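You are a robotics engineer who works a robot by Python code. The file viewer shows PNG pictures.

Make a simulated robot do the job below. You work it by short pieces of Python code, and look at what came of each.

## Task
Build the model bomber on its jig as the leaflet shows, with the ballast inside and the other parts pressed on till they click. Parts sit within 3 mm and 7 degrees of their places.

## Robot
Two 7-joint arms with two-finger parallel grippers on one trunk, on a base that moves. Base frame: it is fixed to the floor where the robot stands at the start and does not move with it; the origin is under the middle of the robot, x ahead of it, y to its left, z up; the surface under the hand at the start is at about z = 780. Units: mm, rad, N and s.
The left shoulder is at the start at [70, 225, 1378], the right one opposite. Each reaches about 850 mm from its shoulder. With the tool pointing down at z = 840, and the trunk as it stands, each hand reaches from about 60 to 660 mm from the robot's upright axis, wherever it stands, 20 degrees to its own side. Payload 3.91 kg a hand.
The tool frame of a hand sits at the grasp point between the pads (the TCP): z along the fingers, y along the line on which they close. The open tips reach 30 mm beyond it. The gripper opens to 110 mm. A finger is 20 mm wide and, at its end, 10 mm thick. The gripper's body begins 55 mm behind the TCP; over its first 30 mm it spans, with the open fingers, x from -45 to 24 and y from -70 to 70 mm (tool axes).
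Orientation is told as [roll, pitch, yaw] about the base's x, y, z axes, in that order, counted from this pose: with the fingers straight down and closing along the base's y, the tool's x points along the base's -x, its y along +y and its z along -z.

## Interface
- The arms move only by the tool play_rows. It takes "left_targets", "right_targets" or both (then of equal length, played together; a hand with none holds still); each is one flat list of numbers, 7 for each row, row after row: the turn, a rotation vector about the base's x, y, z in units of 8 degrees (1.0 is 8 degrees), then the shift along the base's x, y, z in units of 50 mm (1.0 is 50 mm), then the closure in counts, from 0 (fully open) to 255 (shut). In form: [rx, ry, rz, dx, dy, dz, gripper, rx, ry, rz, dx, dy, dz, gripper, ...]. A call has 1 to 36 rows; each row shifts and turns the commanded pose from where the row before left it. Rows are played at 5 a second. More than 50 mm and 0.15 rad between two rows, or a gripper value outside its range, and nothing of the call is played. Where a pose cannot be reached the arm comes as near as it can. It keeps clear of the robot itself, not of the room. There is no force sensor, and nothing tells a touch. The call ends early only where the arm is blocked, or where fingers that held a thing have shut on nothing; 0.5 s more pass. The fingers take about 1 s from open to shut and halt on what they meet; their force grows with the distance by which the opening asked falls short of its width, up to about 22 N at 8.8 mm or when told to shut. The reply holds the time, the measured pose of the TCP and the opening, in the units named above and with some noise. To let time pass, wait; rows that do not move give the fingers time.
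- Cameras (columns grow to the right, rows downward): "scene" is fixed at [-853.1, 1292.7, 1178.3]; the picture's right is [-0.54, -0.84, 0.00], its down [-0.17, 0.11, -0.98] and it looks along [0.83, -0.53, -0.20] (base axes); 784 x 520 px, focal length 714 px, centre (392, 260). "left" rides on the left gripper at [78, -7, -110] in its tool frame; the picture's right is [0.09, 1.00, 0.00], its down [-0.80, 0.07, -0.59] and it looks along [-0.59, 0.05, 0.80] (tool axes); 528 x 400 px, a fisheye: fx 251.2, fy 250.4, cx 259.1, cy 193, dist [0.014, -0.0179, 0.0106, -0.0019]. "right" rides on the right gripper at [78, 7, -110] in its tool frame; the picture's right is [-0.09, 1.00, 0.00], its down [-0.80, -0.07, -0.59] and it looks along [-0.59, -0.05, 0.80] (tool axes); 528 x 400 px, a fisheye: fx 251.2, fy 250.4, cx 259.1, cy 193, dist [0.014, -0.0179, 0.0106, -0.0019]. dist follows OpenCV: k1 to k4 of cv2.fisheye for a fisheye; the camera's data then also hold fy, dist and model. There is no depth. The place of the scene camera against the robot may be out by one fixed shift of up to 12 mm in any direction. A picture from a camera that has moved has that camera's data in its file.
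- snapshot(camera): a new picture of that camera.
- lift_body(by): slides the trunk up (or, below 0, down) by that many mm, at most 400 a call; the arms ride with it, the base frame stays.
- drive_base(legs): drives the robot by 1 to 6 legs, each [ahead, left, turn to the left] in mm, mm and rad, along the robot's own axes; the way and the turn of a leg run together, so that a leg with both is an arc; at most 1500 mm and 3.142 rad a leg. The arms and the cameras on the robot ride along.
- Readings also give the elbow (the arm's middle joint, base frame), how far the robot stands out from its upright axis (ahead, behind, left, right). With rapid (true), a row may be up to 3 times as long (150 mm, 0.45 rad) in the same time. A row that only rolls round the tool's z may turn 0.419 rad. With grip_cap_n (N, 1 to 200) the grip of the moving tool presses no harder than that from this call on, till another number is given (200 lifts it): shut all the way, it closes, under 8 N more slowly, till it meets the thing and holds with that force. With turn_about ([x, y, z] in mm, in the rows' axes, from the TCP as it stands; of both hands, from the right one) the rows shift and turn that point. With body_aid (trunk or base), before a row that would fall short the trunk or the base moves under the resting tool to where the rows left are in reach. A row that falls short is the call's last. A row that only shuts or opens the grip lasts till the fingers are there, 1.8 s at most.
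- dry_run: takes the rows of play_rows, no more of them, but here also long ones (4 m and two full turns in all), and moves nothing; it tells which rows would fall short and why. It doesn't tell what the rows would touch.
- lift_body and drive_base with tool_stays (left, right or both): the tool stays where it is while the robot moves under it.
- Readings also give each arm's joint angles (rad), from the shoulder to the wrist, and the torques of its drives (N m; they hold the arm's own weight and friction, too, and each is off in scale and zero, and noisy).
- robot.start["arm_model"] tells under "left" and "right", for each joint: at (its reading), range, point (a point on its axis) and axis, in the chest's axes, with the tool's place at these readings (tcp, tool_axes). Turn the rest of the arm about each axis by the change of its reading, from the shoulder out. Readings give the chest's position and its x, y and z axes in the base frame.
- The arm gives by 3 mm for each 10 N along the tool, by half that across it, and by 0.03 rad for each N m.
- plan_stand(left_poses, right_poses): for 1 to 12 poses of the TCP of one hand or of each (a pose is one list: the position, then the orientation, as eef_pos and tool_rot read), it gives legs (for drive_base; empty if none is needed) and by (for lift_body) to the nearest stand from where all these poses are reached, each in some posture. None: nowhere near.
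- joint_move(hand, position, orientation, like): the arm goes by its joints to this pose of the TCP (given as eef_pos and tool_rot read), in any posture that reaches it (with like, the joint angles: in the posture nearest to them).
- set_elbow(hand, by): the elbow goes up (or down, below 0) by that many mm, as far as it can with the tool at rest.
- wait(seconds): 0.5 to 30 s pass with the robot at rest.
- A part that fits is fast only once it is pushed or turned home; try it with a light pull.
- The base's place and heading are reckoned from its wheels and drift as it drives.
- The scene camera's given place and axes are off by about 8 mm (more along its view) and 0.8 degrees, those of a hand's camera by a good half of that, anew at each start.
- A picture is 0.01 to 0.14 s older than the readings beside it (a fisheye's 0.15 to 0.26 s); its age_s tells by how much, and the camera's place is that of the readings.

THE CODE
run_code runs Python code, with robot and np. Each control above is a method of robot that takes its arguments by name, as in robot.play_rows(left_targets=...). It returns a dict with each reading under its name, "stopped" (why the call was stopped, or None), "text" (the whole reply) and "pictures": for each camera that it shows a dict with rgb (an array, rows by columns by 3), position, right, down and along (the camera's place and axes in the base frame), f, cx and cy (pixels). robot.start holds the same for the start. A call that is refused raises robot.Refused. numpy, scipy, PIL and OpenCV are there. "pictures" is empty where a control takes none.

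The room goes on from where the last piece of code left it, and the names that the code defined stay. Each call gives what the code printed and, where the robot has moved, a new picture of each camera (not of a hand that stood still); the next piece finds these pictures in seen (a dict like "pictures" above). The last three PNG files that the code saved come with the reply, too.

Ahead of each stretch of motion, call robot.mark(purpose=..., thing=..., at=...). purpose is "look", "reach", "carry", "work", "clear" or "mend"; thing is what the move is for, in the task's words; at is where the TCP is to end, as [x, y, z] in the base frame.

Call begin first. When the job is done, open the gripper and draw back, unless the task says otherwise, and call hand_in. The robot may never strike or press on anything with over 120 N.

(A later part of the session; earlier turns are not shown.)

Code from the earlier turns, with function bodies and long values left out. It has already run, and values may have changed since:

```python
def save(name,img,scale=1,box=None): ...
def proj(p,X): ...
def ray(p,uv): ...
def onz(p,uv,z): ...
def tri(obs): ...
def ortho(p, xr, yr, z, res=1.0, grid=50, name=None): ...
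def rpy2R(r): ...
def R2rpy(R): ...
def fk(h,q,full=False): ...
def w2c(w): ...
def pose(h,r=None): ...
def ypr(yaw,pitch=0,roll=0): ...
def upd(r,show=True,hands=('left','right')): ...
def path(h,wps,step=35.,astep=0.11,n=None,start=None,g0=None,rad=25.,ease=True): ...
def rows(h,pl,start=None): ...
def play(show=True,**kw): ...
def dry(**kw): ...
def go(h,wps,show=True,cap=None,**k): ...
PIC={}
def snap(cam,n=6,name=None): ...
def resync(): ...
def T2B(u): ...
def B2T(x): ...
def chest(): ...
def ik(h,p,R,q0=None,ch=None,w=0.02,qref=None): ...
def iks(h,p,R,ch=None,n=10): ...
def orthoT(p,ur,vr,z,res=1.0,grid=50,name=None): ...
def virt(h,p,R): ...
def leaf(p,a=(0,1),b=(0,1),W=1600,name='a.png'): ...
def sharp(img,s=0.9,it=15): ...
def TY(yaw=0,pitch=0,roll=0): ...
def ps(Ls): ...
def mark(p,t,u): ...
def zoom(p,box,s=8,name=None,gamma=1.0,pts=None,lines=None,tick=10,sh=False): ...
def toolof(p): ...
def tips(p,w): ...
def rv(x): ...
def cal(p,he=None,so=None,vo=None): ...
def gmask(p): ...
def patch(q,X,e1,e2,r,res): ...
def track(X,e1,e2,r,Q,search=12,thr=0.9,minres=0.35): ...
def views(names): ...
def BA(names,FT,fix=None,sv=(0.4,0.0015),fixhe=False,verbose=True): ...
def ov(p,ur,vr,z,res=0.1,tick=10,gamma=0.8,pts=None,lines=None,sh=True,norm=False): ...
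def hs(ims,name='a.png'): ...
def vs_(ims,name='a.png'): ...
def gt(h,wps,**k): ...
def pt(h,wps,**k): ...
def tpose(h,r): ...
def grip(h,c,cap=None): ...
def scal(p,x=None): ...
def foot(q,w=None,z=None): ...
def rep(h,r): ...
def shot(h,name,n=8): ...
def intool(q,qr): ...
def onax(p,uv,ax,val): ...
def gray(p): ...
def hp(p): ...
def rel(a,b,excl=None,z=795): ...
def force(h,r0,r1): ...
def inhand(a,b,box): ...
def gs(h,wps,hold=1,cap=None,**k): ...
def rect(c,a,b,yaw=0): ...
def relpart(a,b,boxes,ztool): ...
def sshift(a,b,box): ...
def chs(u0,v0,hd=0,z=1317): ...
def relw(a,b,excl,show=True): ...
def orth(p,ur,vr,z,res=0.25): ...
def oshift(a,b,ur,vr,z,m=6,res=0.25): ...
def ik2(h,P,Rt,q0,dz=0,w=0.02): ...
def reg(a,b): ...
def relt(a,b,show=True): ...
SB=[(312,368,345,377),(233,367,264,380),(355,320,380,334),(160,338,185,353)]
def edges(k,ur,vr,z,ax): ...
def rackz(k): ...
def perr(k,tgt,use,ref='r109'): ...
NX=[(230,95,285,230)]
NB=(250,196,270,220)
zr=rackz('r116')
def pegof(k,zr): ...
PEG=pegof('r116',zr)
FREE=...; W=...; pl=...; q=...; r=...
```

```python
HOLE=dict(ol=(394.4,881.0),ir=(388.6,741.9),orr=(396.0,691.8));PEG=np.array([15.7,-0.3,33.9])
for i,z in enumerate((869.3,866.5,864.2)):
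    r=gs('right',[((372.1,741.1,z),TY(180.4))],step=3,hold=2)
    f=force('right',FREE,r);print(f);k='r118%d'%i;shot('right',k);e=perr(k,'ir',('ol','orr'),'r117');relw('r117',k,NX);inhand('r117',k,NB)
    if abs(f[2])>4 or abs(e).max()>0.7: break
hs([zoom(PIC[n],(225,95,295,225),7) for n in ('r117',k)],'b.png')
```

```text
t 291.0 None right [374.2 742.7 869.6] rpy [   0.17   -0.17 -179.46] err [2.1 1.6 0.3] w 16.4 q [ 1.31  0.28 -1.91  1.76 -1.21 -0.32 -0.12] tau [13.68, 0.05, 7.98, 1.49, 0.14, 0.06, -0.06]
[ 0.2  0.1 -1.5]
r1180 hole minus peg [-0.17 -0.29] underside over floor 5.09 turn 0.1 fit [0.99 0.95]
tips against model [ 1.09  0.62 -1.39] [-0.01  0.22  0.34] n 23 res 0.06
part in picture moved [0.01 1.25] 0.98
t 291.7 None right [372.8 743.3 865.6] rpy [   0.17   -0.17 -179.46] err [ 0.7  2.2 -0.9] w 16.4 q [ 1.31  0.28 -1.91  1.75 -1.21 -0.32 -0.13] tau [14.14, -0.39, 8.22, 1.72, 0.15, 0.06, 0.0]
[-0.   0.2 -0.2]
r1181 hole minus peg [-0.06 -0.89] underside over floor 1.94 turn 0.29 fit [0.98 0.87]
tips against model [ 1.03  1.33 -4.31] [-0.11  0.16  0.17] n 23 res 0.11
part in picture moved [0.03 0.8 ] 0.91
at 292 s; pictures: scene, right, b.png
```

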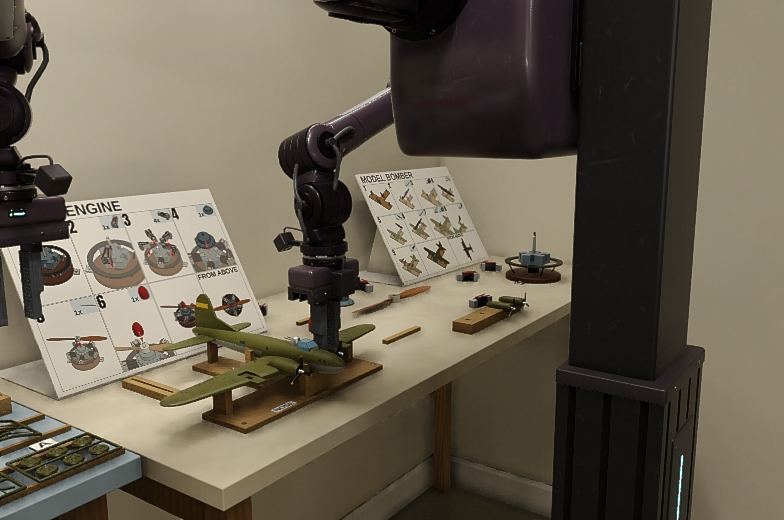

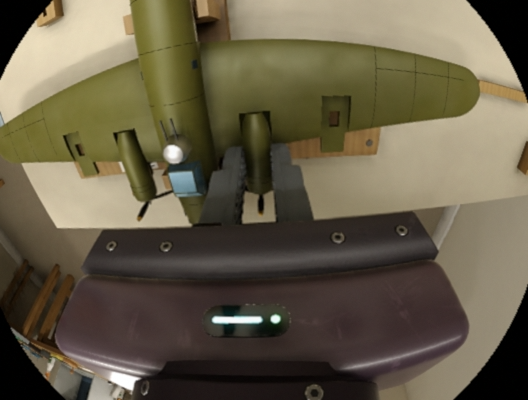

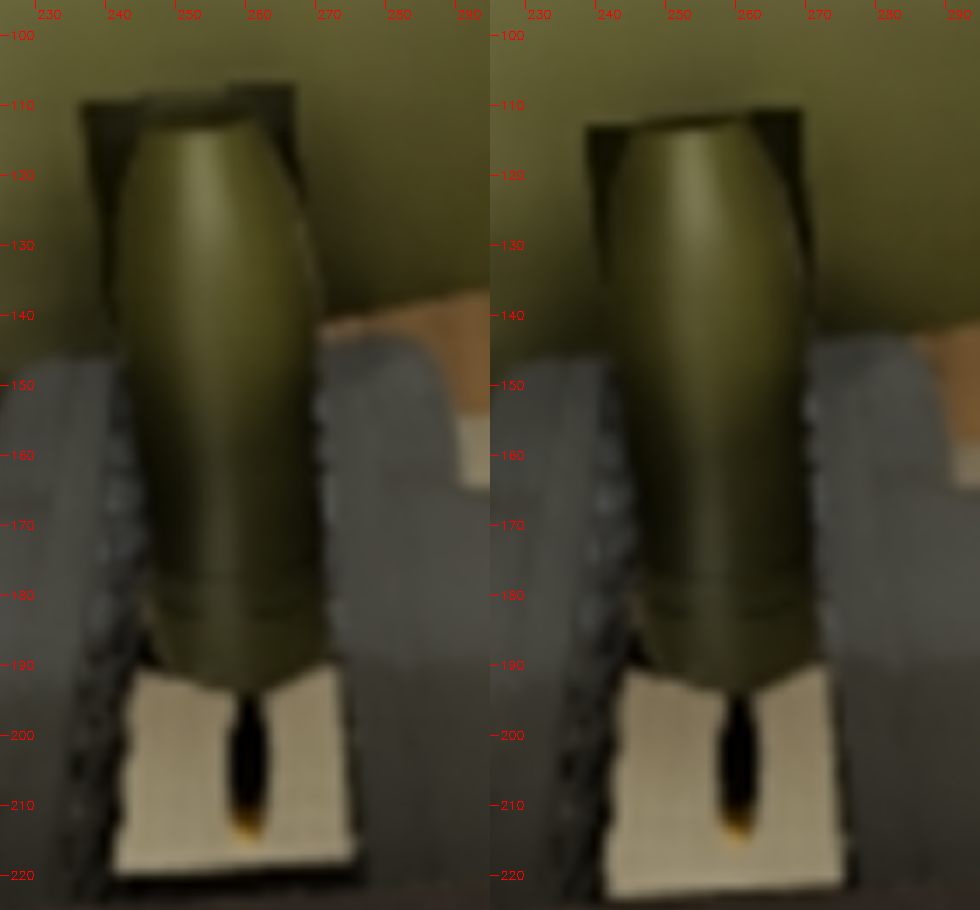

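```python
mark('work','engine nacelle',(372,741,861));NB=(250,188,270,218)
for i,z in enumerate((864,861)):
    r=gs('right',[((372.0,740.6,z),TY(180.5))],step=3,hold=2)
    f=force('right',FREE,r);print(f);k='r119%d'%i;shot('right',k);e=perr(k,'ir',('ol','orr'),'r117');t=relw('r1181',k,NX);inhand('r1181',k,NB)
    if abs(f[2])>9: break
snap('scene',10,'s119');print([sshift('s117','s119',b) for b in SB]);KL=k
if t[2]<-0.8:
    r=gs('right',[((372.0,740.6,866.8),TY(180.5))],step=3,hold=3)
    print(force('right',FREE,r));shot('right','r120');snap('scene',10,'s120')
    relw(KL,'r120',NX);inhand(KL,'r120',NB);print([sshift('s119','s120',b) for b in SB+[(295,262,335,290)]])
hs([zoom(PIC[n],(225,95,295,225),7) for n in ('r1181',KL,'r120') if n in PIC],'b.png')
```

```text
t 292.4 None right [374.1 742.5 864.4] rpy [  -0.06   -0.06 -179.52] err [2.1 1.9 0.4] w 16.4 q [ 1.3   0.28 -1.91  1.75 -1.2  -0.33 -0.13] tau [13.29, 0.29, 7.2, 1.41, -0.07, -0.01, 0.0]
[ 0.  -0.7 -3. ]
r1190 hole minus peg [ 0.33 -0.54] underside over floor 0.61 turn 0.36 fit [0.98 0.94]
tips against model [-0.44 -0.4  -1.51] [ 0.32  0.04 -0.11] n 27 res 0.09
part in picture moved [ 0.21 -0.17] 0.99
t 293.1 None right [374.  742.5 864.3] rpy [  -0.06    0.06 -179.52] err [2.  1.9 3.3] w 16.0 q [ 1.3   0.28 -1.91  1.75 -1.2  -0.33 -0.13] tau [11.68, -0.7, 5.8, 1.02, 0.15, 0.16, -0.03]
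[-0.5  0.5 -8.9]
r1191 hole minus peg [ 0.32 -0.53] underside over floor 0.74 turn 0.39 fit [0.98 0.93]
tips against model [-0.45 -0.4  -1.41] [ 0.32  0.02 -0.16] n 27 res 0.08
part in picture moved [ 0.43 -0.29] 0.98
[array([ 0.41, -0.3 ]), array([ 0.58, -0.13]), array([-0.6 , -0.06]), array([0.01, 0.03])]
t 294.6 None right [373.1 741.7 864.9] rpy [   0.11   -0.11 -179.58] err [ 1.1  1.1 -1.9] w 16.0 q [ 1.3   0.28 -1.91  1.76 -1.21 -0.33 -0.13] tau [13.12, -0.68, 7.85, 2.57, -0.11, 0.38, -0.06]
[-2.2 -0.5  0.5]
tips against model [0.06 0.06 0.23] [-0.01  0.3   0.06] n 38 res 0.08
part in picture moved [0.04 0.01] 1.0
[array([ 0.43, -0.41]), array([ 0.34, -0.16]), array([ 0.53, -0.92]), array([-0.01, -0.02]), array([-0.22, -0.43])]
at 295 s; pictures: scene, b.png
```

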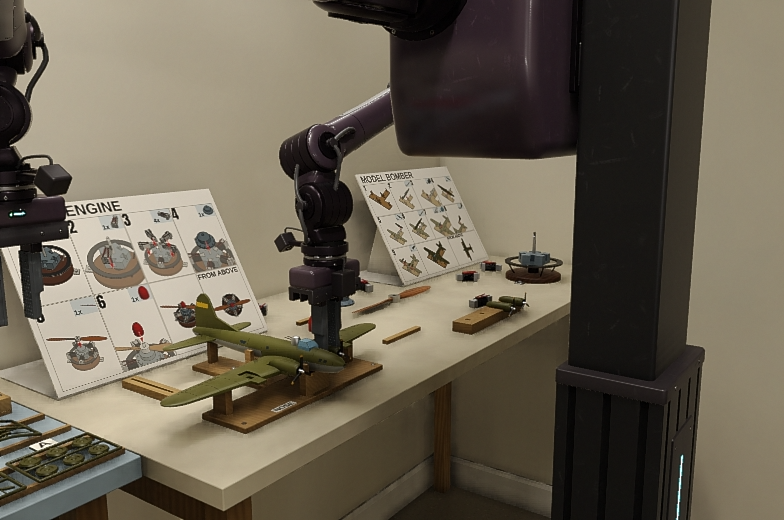

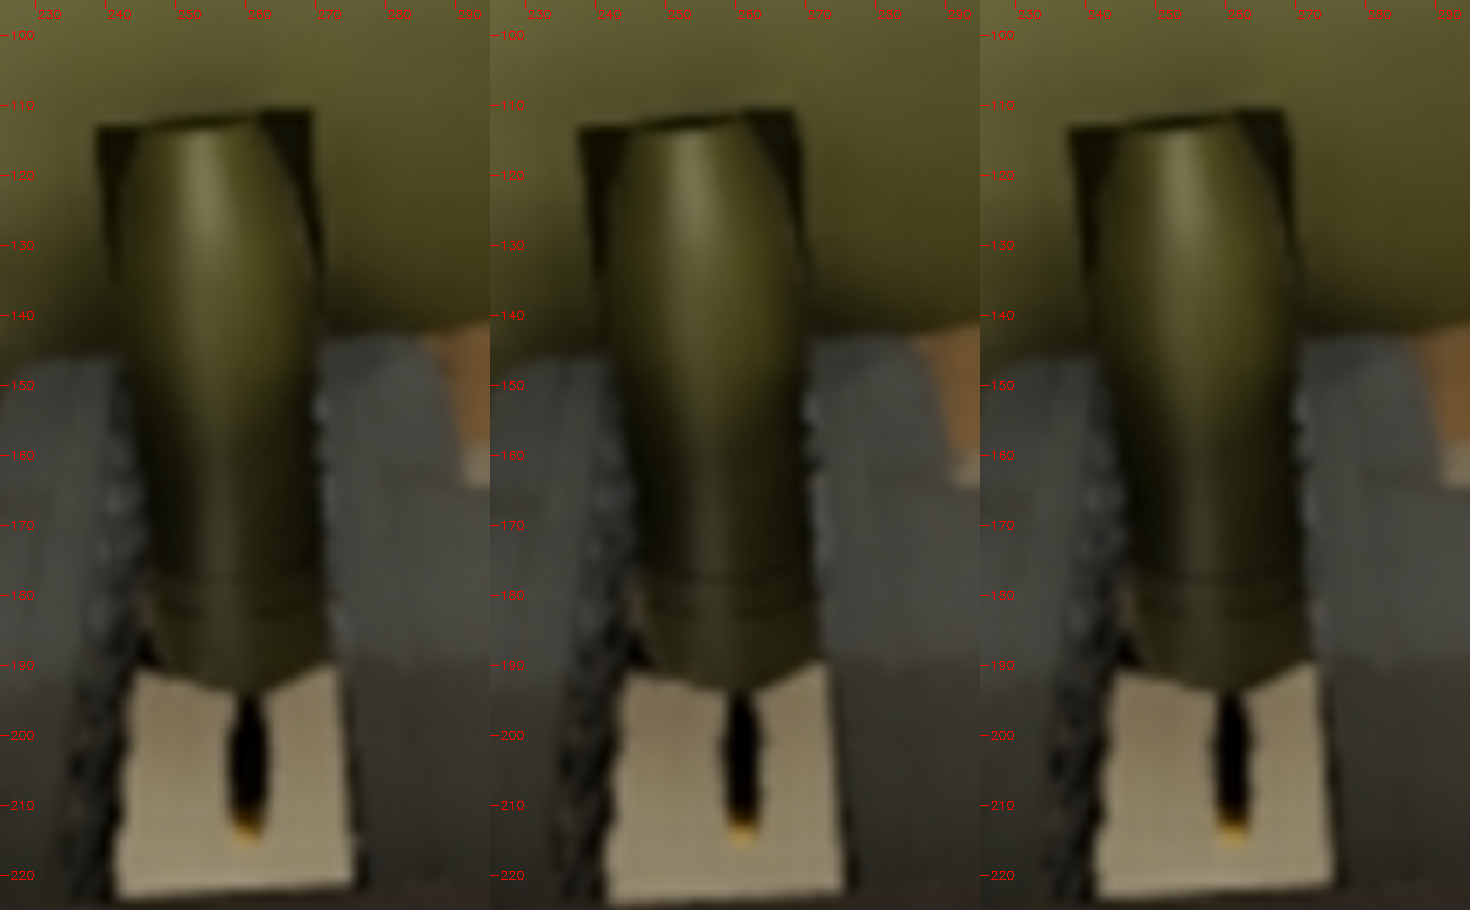

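```python
r=gs('right',[((372.0,740.6,868.0),TY(180.5))],step=3,hold=3)
print(force('right',FREE,r));shot('right','r121');snap('scene',10,'s121')
relw(KL,'r121',NX);inhand(KL,'r121',NB);print([sshift('s119','s121',b) for b in SB+[(295,262,335,290)]])
```

```text
t 295.5 None right [373.6 742.2 866.1] rpy [   0.23   -0.11 -179.58] err [ 1.6  1.6 -1.9] w 16.0 q [ 1.3   0.28 -1.91  1.76 -1.21 -0.33 -0.12] tau [13.31, -1.04, 7.75, 2.57, -0.29, 0.54, -0.05]
[-2.8 -1.   1.4]
tips against model [0.05 0.03 0.24] [0.13 0.1  0.03] n 38 res 0.09
part in picture moved [0.03 0.  ] 1.0
[array([ 0.35, -0.87]), array([ 0.36, -0.31]), array([ 0.4 , -1.43]), array([0.16, 0.22]), array([-0.27, -1.05])]
at 296 s; pictures: scene
```

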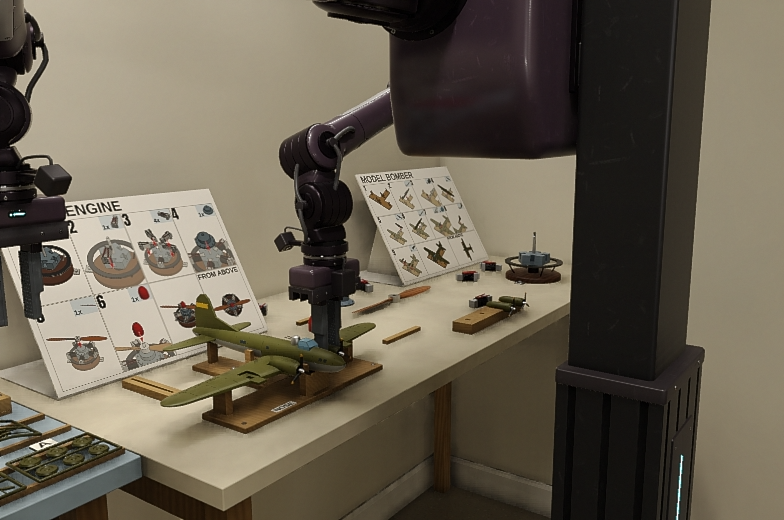

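```python
r=gs('right',[((372.0,740.6,864.2),TY(180.4))],step=4,hold=1)
mark('clear','engine nacelle',(372,741,885))
r=grip('right',w2c(20))
mark('reach','engine nacelle',(333,249.5,834.5))
W=[((372,740.3,876),TY(180.3)),((372,740,892),TY(180),w2c(26)),((333,252,885),TY(180)),((332.5,248.0,865),TY(180))]
pl=pt('right',W[:1],step=6);play(False,right=pl)
pl=pt('right',W[1:],step=38,rad=10);print([B2T(p[0]).round(0).tolist() for p in pl[:3]+pl[-3:]]);play(False,right=pl)
r=gs('right',[((332.5,248.0,836.0),TY(180))],step=10,hold=3)
shot('right','r122');snap('scene',10,'s122');q=cal('r122');print(q['t']);zr=rackz('r122');print([sshift('s114','s122',b) for b in SB])
hs([ov('r122',(285,380),(216,283),zr+4.5,0.1,lines=foot(q),tick=5),zoom(PIC['s122'],(280,320,365,395),10,gamma=0.7)],'a.png')
```

```text
t 296.0 None right [372.8 743.  864.7] rpy [   0.      0.   -179.41] err [0.8 2.4 0.5] w 16.0 q [ 1.3   0.28 -1.91  1.76 -1.2  -0.34 -0.13] tau [11.86, -0.67, 6.92, 2.05, -0.16, 0.59, -0.14]
t 297.0 None right [373.5 741.4 864.3] rpy [   0.17    0.06 -179.63] err [1.5 0.8 0.1] w 19.6 q [ 1.3   0.28 -1.91  1.76 -1.2  -0.34 -0.13] tau [13.19, -0.94, 7.88, 2.46, 0.54, 0.49, -0.1]
[[372.0, 738.0, 889.0], [369.0, 708.0, 892.0], [367.0, 673.0, 891.0], [335.0, 280.0, 885.0], [333.0, 252.0, 880.0], [333.0, 248.0, 865.0]]
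t 304.5 None right [332.6 250.7 835.5] rpy [  0.06  -0.06 179.85] err [ 0.1  2.7 -0.5] w 26.2 q [ 1.28  1.52 -2.03  1.62 -0.82 -0.05 -1.49] tau [6.18, 4.2, 6.95, -0.64, 0.21, 0.14, -0.03]
[333.0407758  250.69192704 835.66111465]
r122 rack ends 388.2 167.3 top 800.61 tips above rack 5.05 rear edge 366.6
[array([-0.14, -0.18]), array([-0.01, -0.15]), array([0.7 , 0.01]), array([-0.03, -0.11])]
at 305 s; pictures: scene, right, a.png
```

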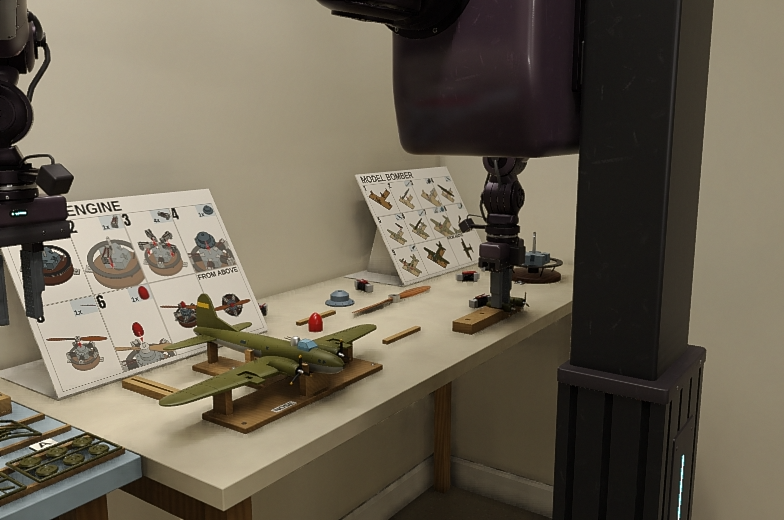

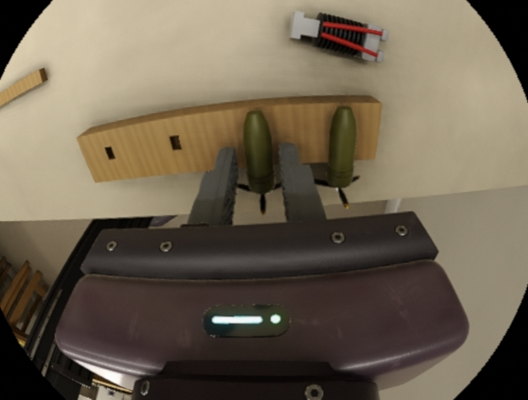

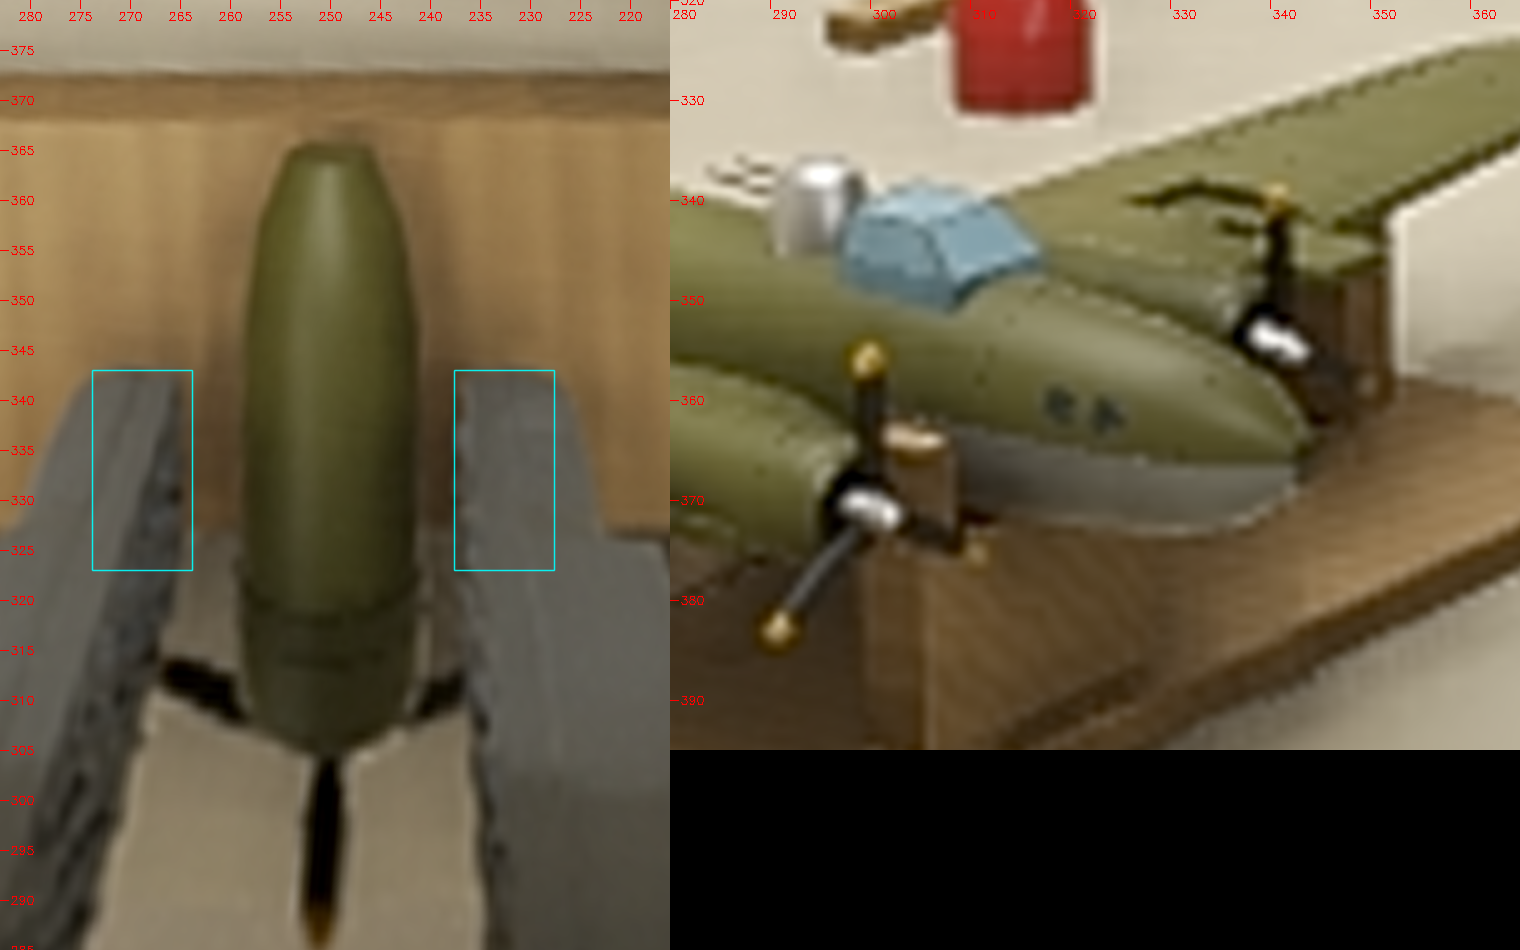

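```python
r=gs('right',[((332.5,247.4,834.3),TY(180),w2c(22))],step=10,hold=0)
r=grip('right',255);shot('right','r123');zr=rackz('r123');inhand('r107','r123',(246,112,268,190))
PEG=pegof('r123',zr);print(PEG)
W=[((336,290,885),TY(180)),((355,560,915),TY(180)),((379.3,876,917),TY(180)),((379.3,880,905),TY(180))]
d=dry(right=pt('right',[((332.5,247.4,850),TY(180))]+W+[((379.3,880,858),TY(180))],step=36,rad=10))
hs([zoom(PIC[n],(225,95,295,225),7) for n in ('r107','r123')],'b.png')
```

```text
t 305.2 None right [332.8 249.  834.1] rpy [  0.06  -0.06 179.85] err [ 0.3  1.6 -0.2] w 22.1 q [ 1.27  1.52 -2.03  1.62 -0.81 -0.05 -1.49] tau [6.37, 4.86, 6.99, -0.38, 0.09, 0.1, -0.04]
t 305.8 None right [332.9 248.9 834.4] rpy [  0.06  -0.23 179.96] err [0.4 1.5 0.1] w 16.7 q [ 1.27  1.52 -2.03  1.62 -0.81 -0.05 -1.49] tau [6.83, 4.72, 7.04, -0.35, 0.08, 0.03, 0.0]
r123 rack ends 388.4 165.7 top 801.8 tips above rack 2.71 rear edge 367.6
part in picture moved [-0.13  0.25] 0.95
[15.81311368  0.         32.71245426]
every row is in reach
at 306 s; pictures: scene, right, b.png
```

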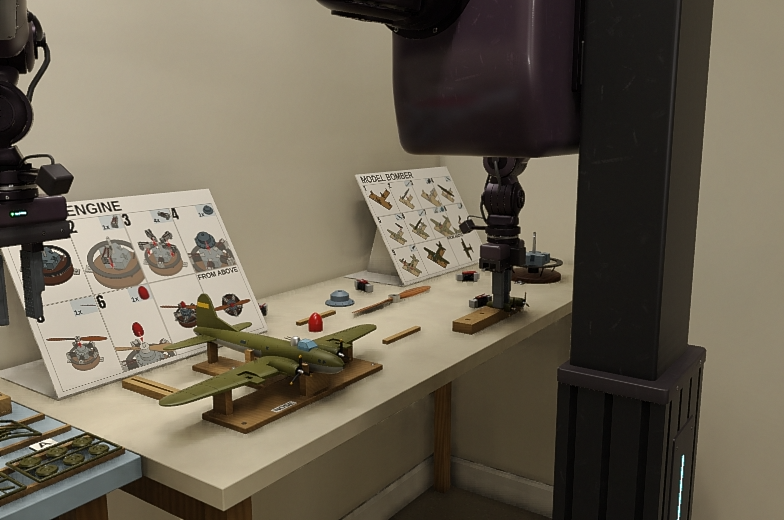

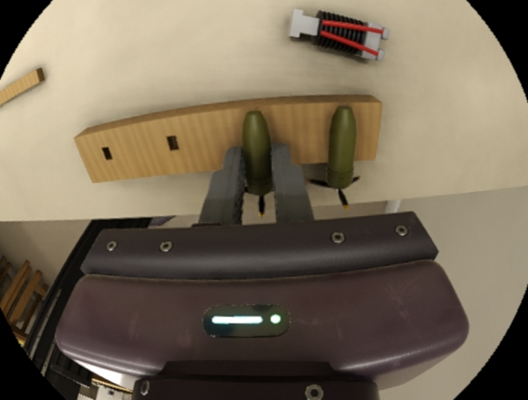

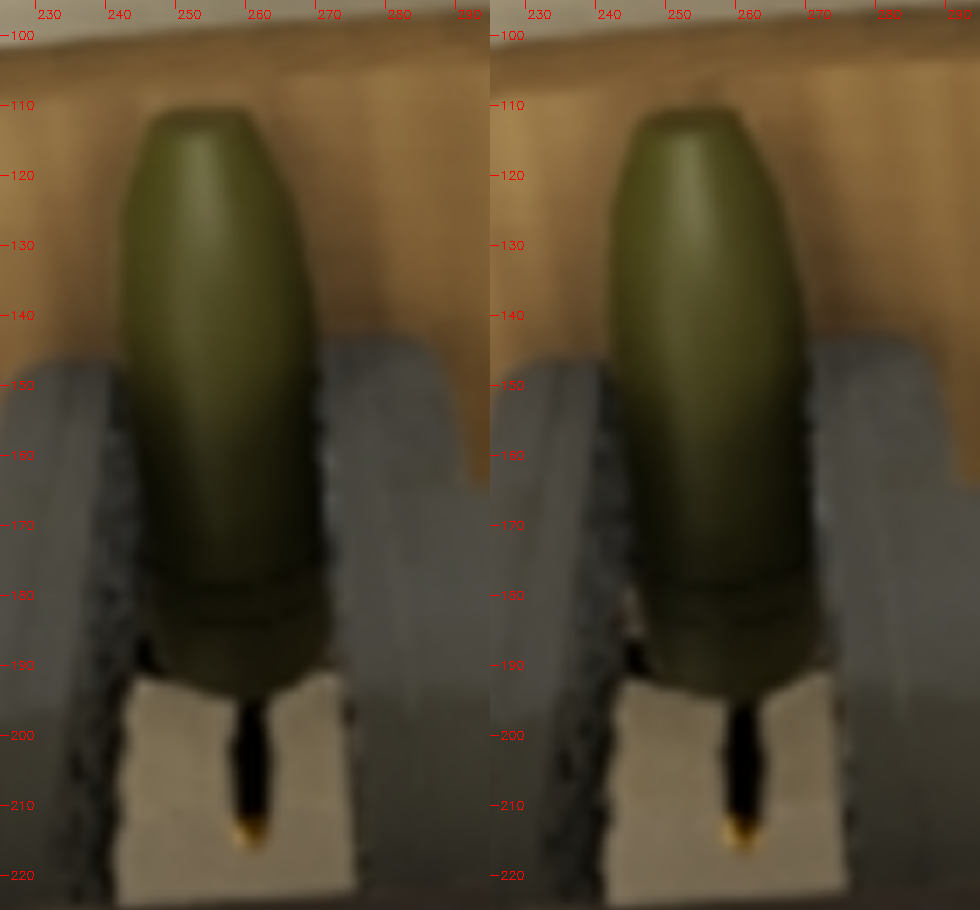

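```python
mark('carry','engine nacelle',(379.3,881,864))
r=gs('right',[((332.5,247.6,850),TY(180))],step=7,hold=0)
pl=pt('right',W,step=38,rad=10);print([B2T(p[0]).round(0).tolist() for p in pl[:3]+pl[-4:]]);play(False,right=pl)
r=gs('right',[((379.3,880,871.5),TY(180))],step=11,hold=4);FREE=r
shot('right','r124');snap('scene',10,'s124');q=cal('r124');print(q['t'],q['position']);inhand('r123','r124',NB)
vs_([ov('r124',(340,425),(670,905),830,0.16),ov('r124',(340,425),(670,905),q['t'][2]-33.1,0.16)],'a.png')
hs([ov('r124',(355,425),(856,906),z,0.1,tick=5) for z in (834,q['t'][2]-33.1)],'b.png')
```

```text
t 307.1 None right [332.7 249.3 850. ] rpy [  0.06  -0.23 179.96] err [0.2 1.7 0. ] w 16.7 q [ 1.3   1.55 -2.    1.65 -0.87 -0.06 -1.5 ] tau [6.16, 4.92, 7.28, -0.18, 0.14, 0.1, -0.04]
[[334.0, 260.0, 861.0], [336.0, 286.0, 881.0], [338.0, 322.0, 889.0], [374.0, 802.0, 917.0], [376.0, 839.0, 917.0], [379.0, 872.0, 916.0], [379.0, 880.0, 905.0]]
t 314.1 None right [379.5 882.5 871.7] rpy [  0.06  -0.23 179.96] err [0.2 2.5 0.2] w 16.7 q [ 1.35 -0.2  -1.96  1.34 -1.19 -0.14 -0.02] tau [14.38, -1.79, 8.28, 0.28, 0.11, 0.1, -0.02]
[379.77662396 882.18480242 871.62412967] [457.60343782 873.94149369 985.15626433]
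part in picture moved [-0.11  0.2 ] 0.97
at 314 s; pictures: scene, right, a.png, b.png
```

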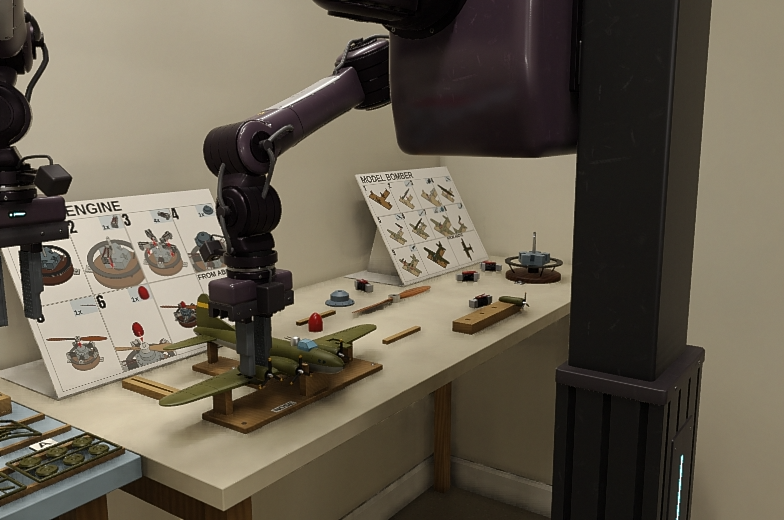

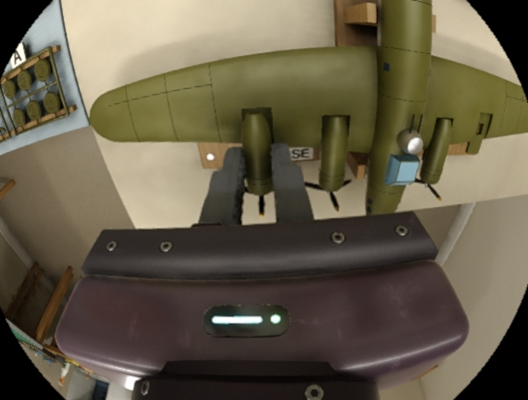

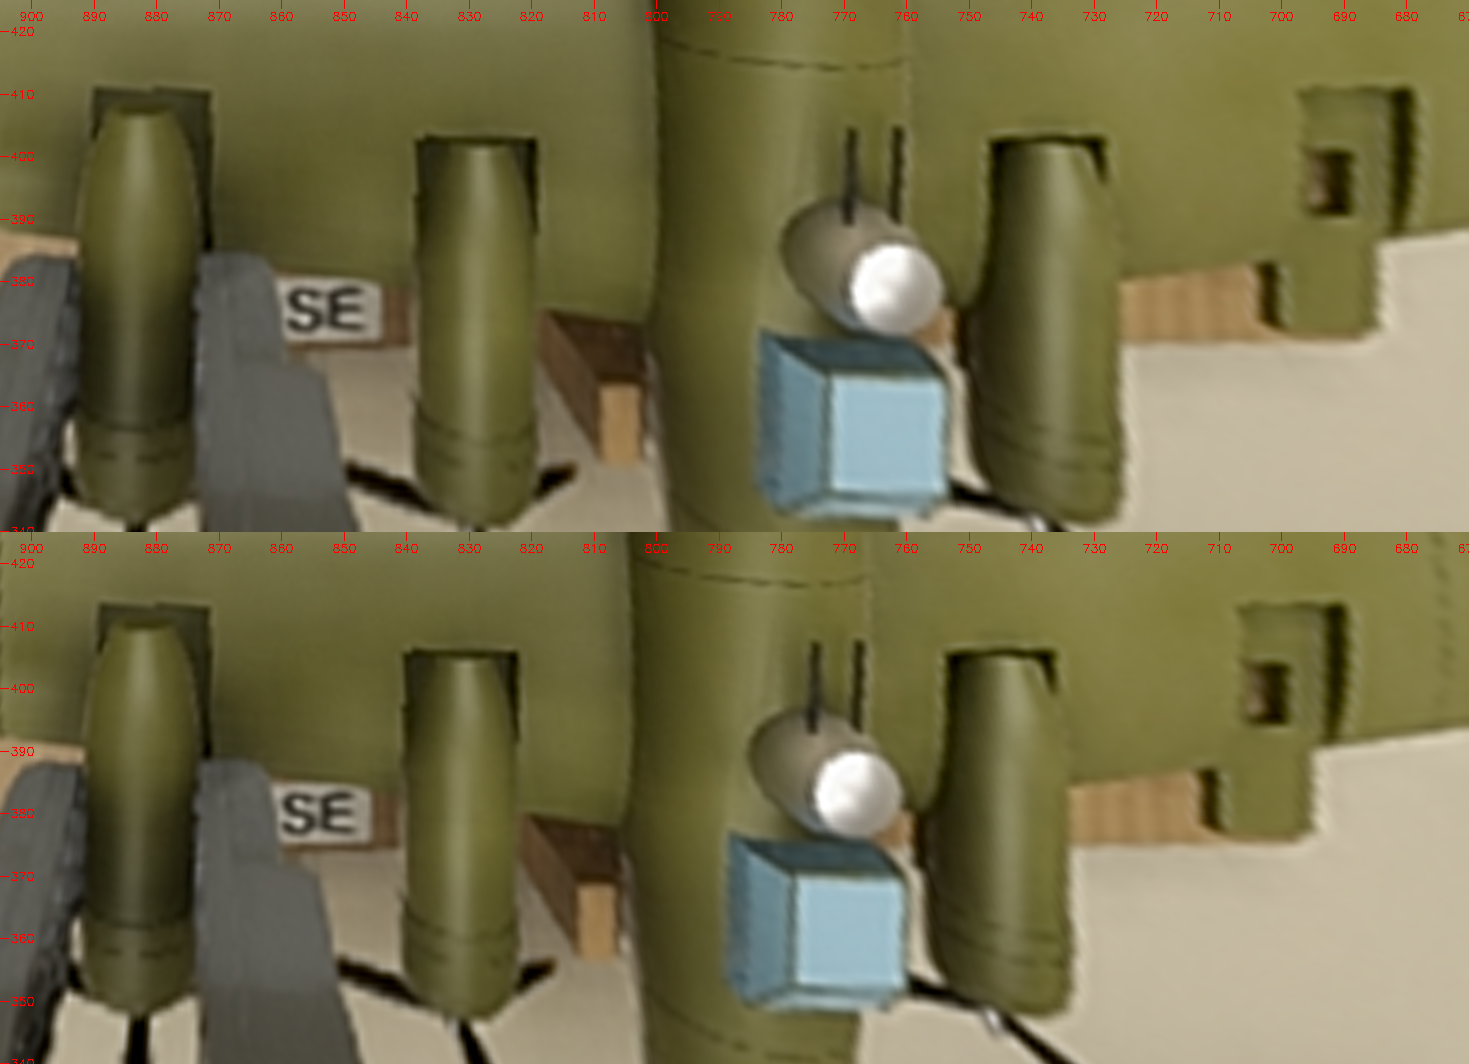

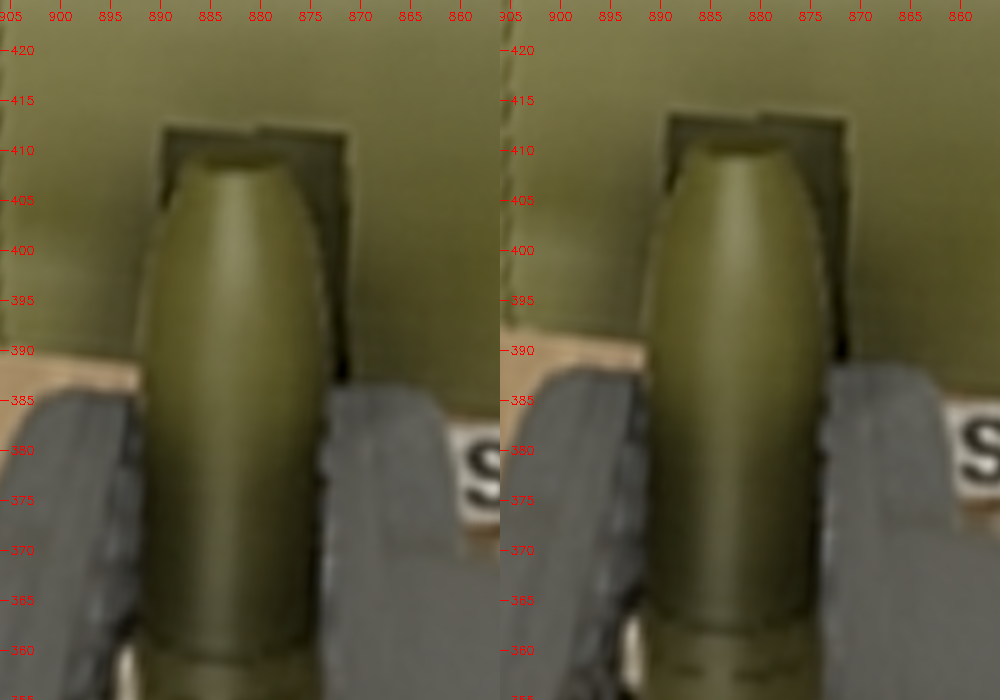

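```python
r=gs('right',[((379.2,878.6,869.0),TY(180.1))],step=3,hold=3)
print(force('right',FREE,r));shot('right','r125');q=cal('r125');t=relw('r124','r125',NX)
hs([ov('r125',(355,425),(856,906),z,0.1,tick=5) for z in (834,q['t'][2]-33.1)],'b.png')
if abs(t[0]+0.1)<0.55 and abs(t[1]+1.7)<0.55:
  for i,z in enumerate((866,863.3)):
    r=gs('right',[((379.2,878.6,z),TY(180.1))],step=3,hold=2)
    f=force('right',FREE,r);print(f);k='r126%d'%i;shot('right',k);relw('r124',k,NX);inhand('r125',k,NB)
    if abs(f[2])>4: break
  snap('scene',10,'s126');print([sshift('s124','s126',b) for b in SB+[(155,392,200,412)]])
  hs([zoom(PIC[n],(225,95,295,225),7) for n in ('r1121',k)],'a.png')
```

```text
t 315.0 None right [379.7 881.6 870.1] rpy [  0.06  -0.23 179.96] err [0.5 3.  1.1] w 16.7 q [ 1.34 -0.2  -1.96  1.34 -1.19 -0.14 -0.02] tau [14.15, -1.57, 8.19, 0.31, 0.06, 0.15, -0.04]
[-0.2 -0.2 -0.3]
tips against model [-0.6  -1.1  -3.04] [ 0.06 -0.98  0.01] n 40 res 0.13
at 315 s; pictures: scene, b.png
```

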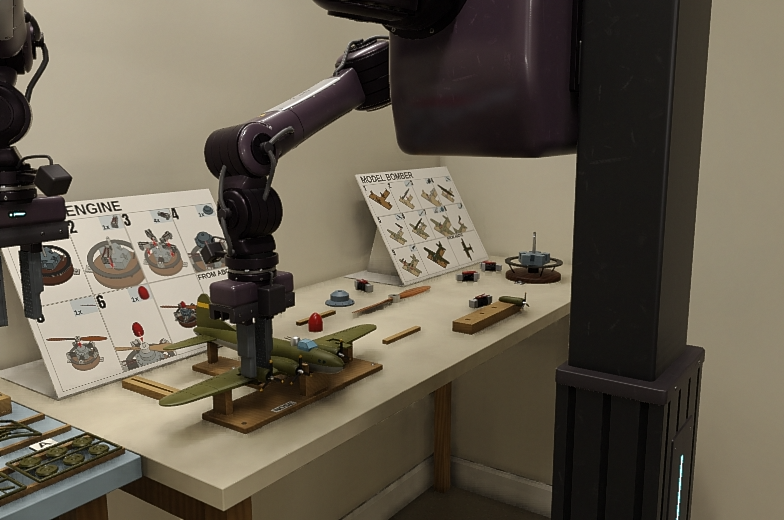

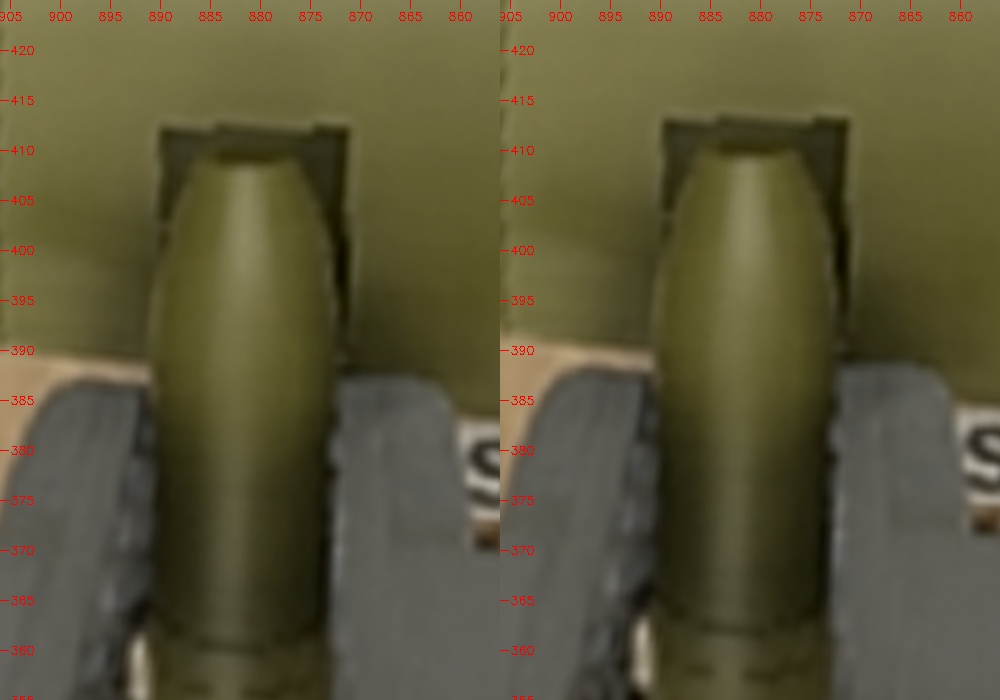

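```python
for i,z in enumerate((866.3,863.5)):
    r=gs('right',[((379.5,878.1,z),TY(180.1))],step=3,hold=2)
    f=force('right',FREE,r);print(f);k='r126%d'%i;shot('right',k);relw('r125',k,NX);inhand('r125',k,NB)
    if abs(f[2])>3: break
SB2=SB+[(155,392,200,412)]
snap('scene',10,'s126');print([sshift('s124','s126',b) for b in SB2])
hs([zoom(PIC[n],(225,95,295,225),7) for n in ('r1121','r1260',k)],'a.png')
```

```text
t 315.7 None right [380.3 881.  866. ] rpy [  0.06  -0.23 179.91] err [ 0.8  2.9 -0.3] w 16.7 q [ 1.34 -0.2  -1.96  1.33 -1.18 -0.14 -0.02] tau [14.16, -2.12, 8.33, 0.59, 0.09, 0.07, -0.03]
[-0.4  0.   0.2]
tips against model [ 0.77 -0.59 -3.38] [ 0.01 -1.43 -0.  ] n 41 res 0.17
part in picture moved [ 0.03 -0.03] 1.0
t 316.4 None right [379.6 880.4 863.6] rpy [   0.      0.   -179.92] err [0.1 2.3 0.1] w 16.7 q [ 1.33 -0.2  -1.97  1.33 -1.18 -0.15 -0.03] tau [14.11, -0.74, 7.48, 0.05, -0.16, 0.0, 0.03]
[ 0.5 -1.1 -1.6]
tips against model [ 0.46 -0.35 -5.78] [ 0.03 -1.35 -0.11] n 41 res 0.21
part in picture moved [ 0.   -0.01] 1.0
[array([ 0.2 , -0.29]), array([-0.15,  0.1 ]), array([-0.35, -0.18]), array([0.06, 0.07]), array([0.31, 0.15])]
at 316 s; pictures: scene, right, a.png
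```

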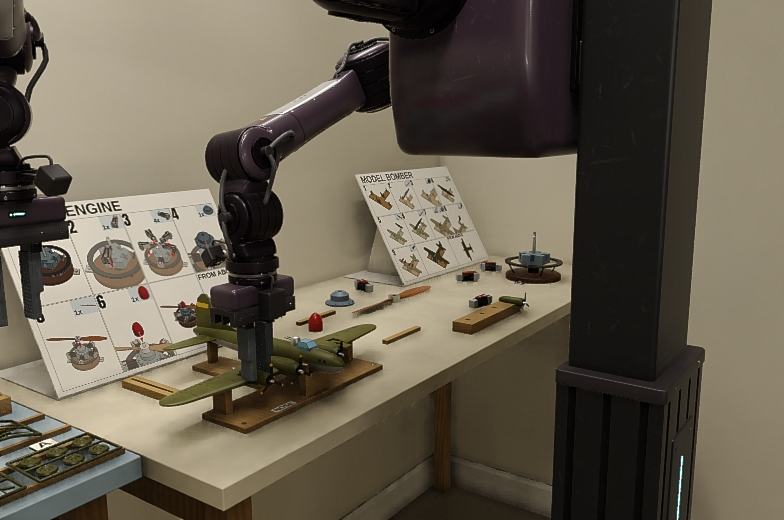

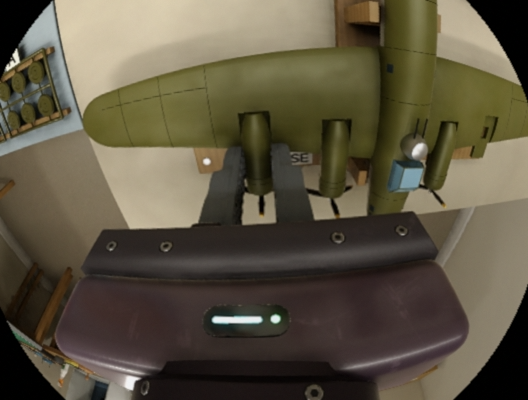

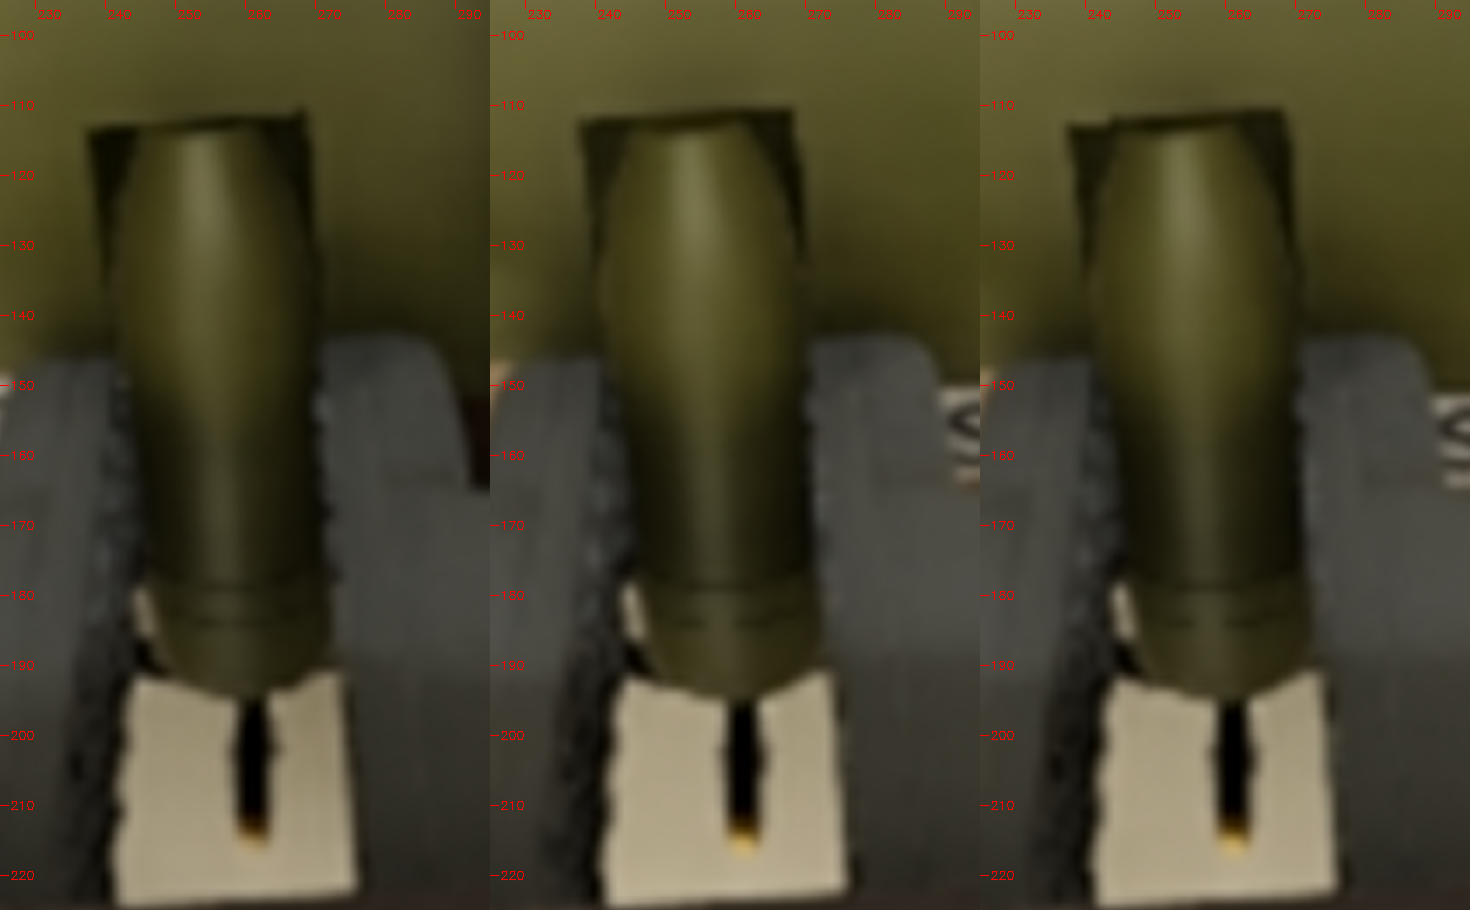

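```python
mark('work','engine nacelle',(379.5,880,860.5))
r=gs('right',[((379.4,878.4,860.5),TY(180.1))],step=1.6,hold=2)
f=force('right',FREE,r);print(f);shot('right','r127');t=relw('r1261','r127',NX);inhand('r1261','r127',NB)
snap('scene',10,'s127');print([sshift('s124','s127',b) for b in SB2])
r=gs('right',[((379.4,878.6,866.5),TY(180.1))],step=3,hold=3)
print(force('right',FREE,r));shot('right','r128');snap('scene',10,'s128')
relw('r127','r128',NX);inhand('r127','r128',NB);print([sshift('s127','s128',b) for b in SB2+[(225,280,280,315)]])
hs([zoom(PIC[n],(225,340,305,400),9,gamma=0.7) for n in ('s127','s128')],'a.png')
```

```text
t 317.7 None right [380.2 880.6 863.5] rpy [   0.11    0.11 -179.92] err [0.8 2.2 3. ] w 16.7 q [ 1.33 -0.2  -1.97  1.32 -1.18 -0.15 -0.03] tau [12.64, -1.72, 6.61, -0.79, 0.34, -0.06, -0.02]
[ 1.2  1.1 -7.8]
tips against model [-0.02  0.05 -0.07] [-0.04 -0.17 -0.02] n 43 res 0.04
part in picture moved [0.01 0.01] 1.0
[array([-0.15, -0.14]), array([-0.32,  0.08]), array([-0.55, -0.21]), array([-0.11, -0.08]), array([-0.07,  0.05])]
t 319.2 None right [380.4 881.3 866.3] rpy [  -0.17   -0.29 -179.98] err [ 1.   2.7 -0.2] w 16.7 q [ 1.34 -0.19 -1.96  1.34 -1.18 -0.14 -0.03] tau [14.4, -2.59, 8.44, 0.16, -0.03, 0.03, -0.01]
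[-0.1 -0.1  0.8]
tips against model [ 0.02 -0.01 -0.04] [-0.2  -0.5  -0.04] n 43 res 0.09
part in picture moved [ 0.08 -0.01] 1.0
[array([ 0.64, -1.11]), array([ 0.36, -0.9 ]), array([0.09, 0.4 ]), array([0.13, 0.18]), array([-0.7 , -1.52]), array([ 0.17, -1.73])]
at 319 s; pictures: scene, a.png
```

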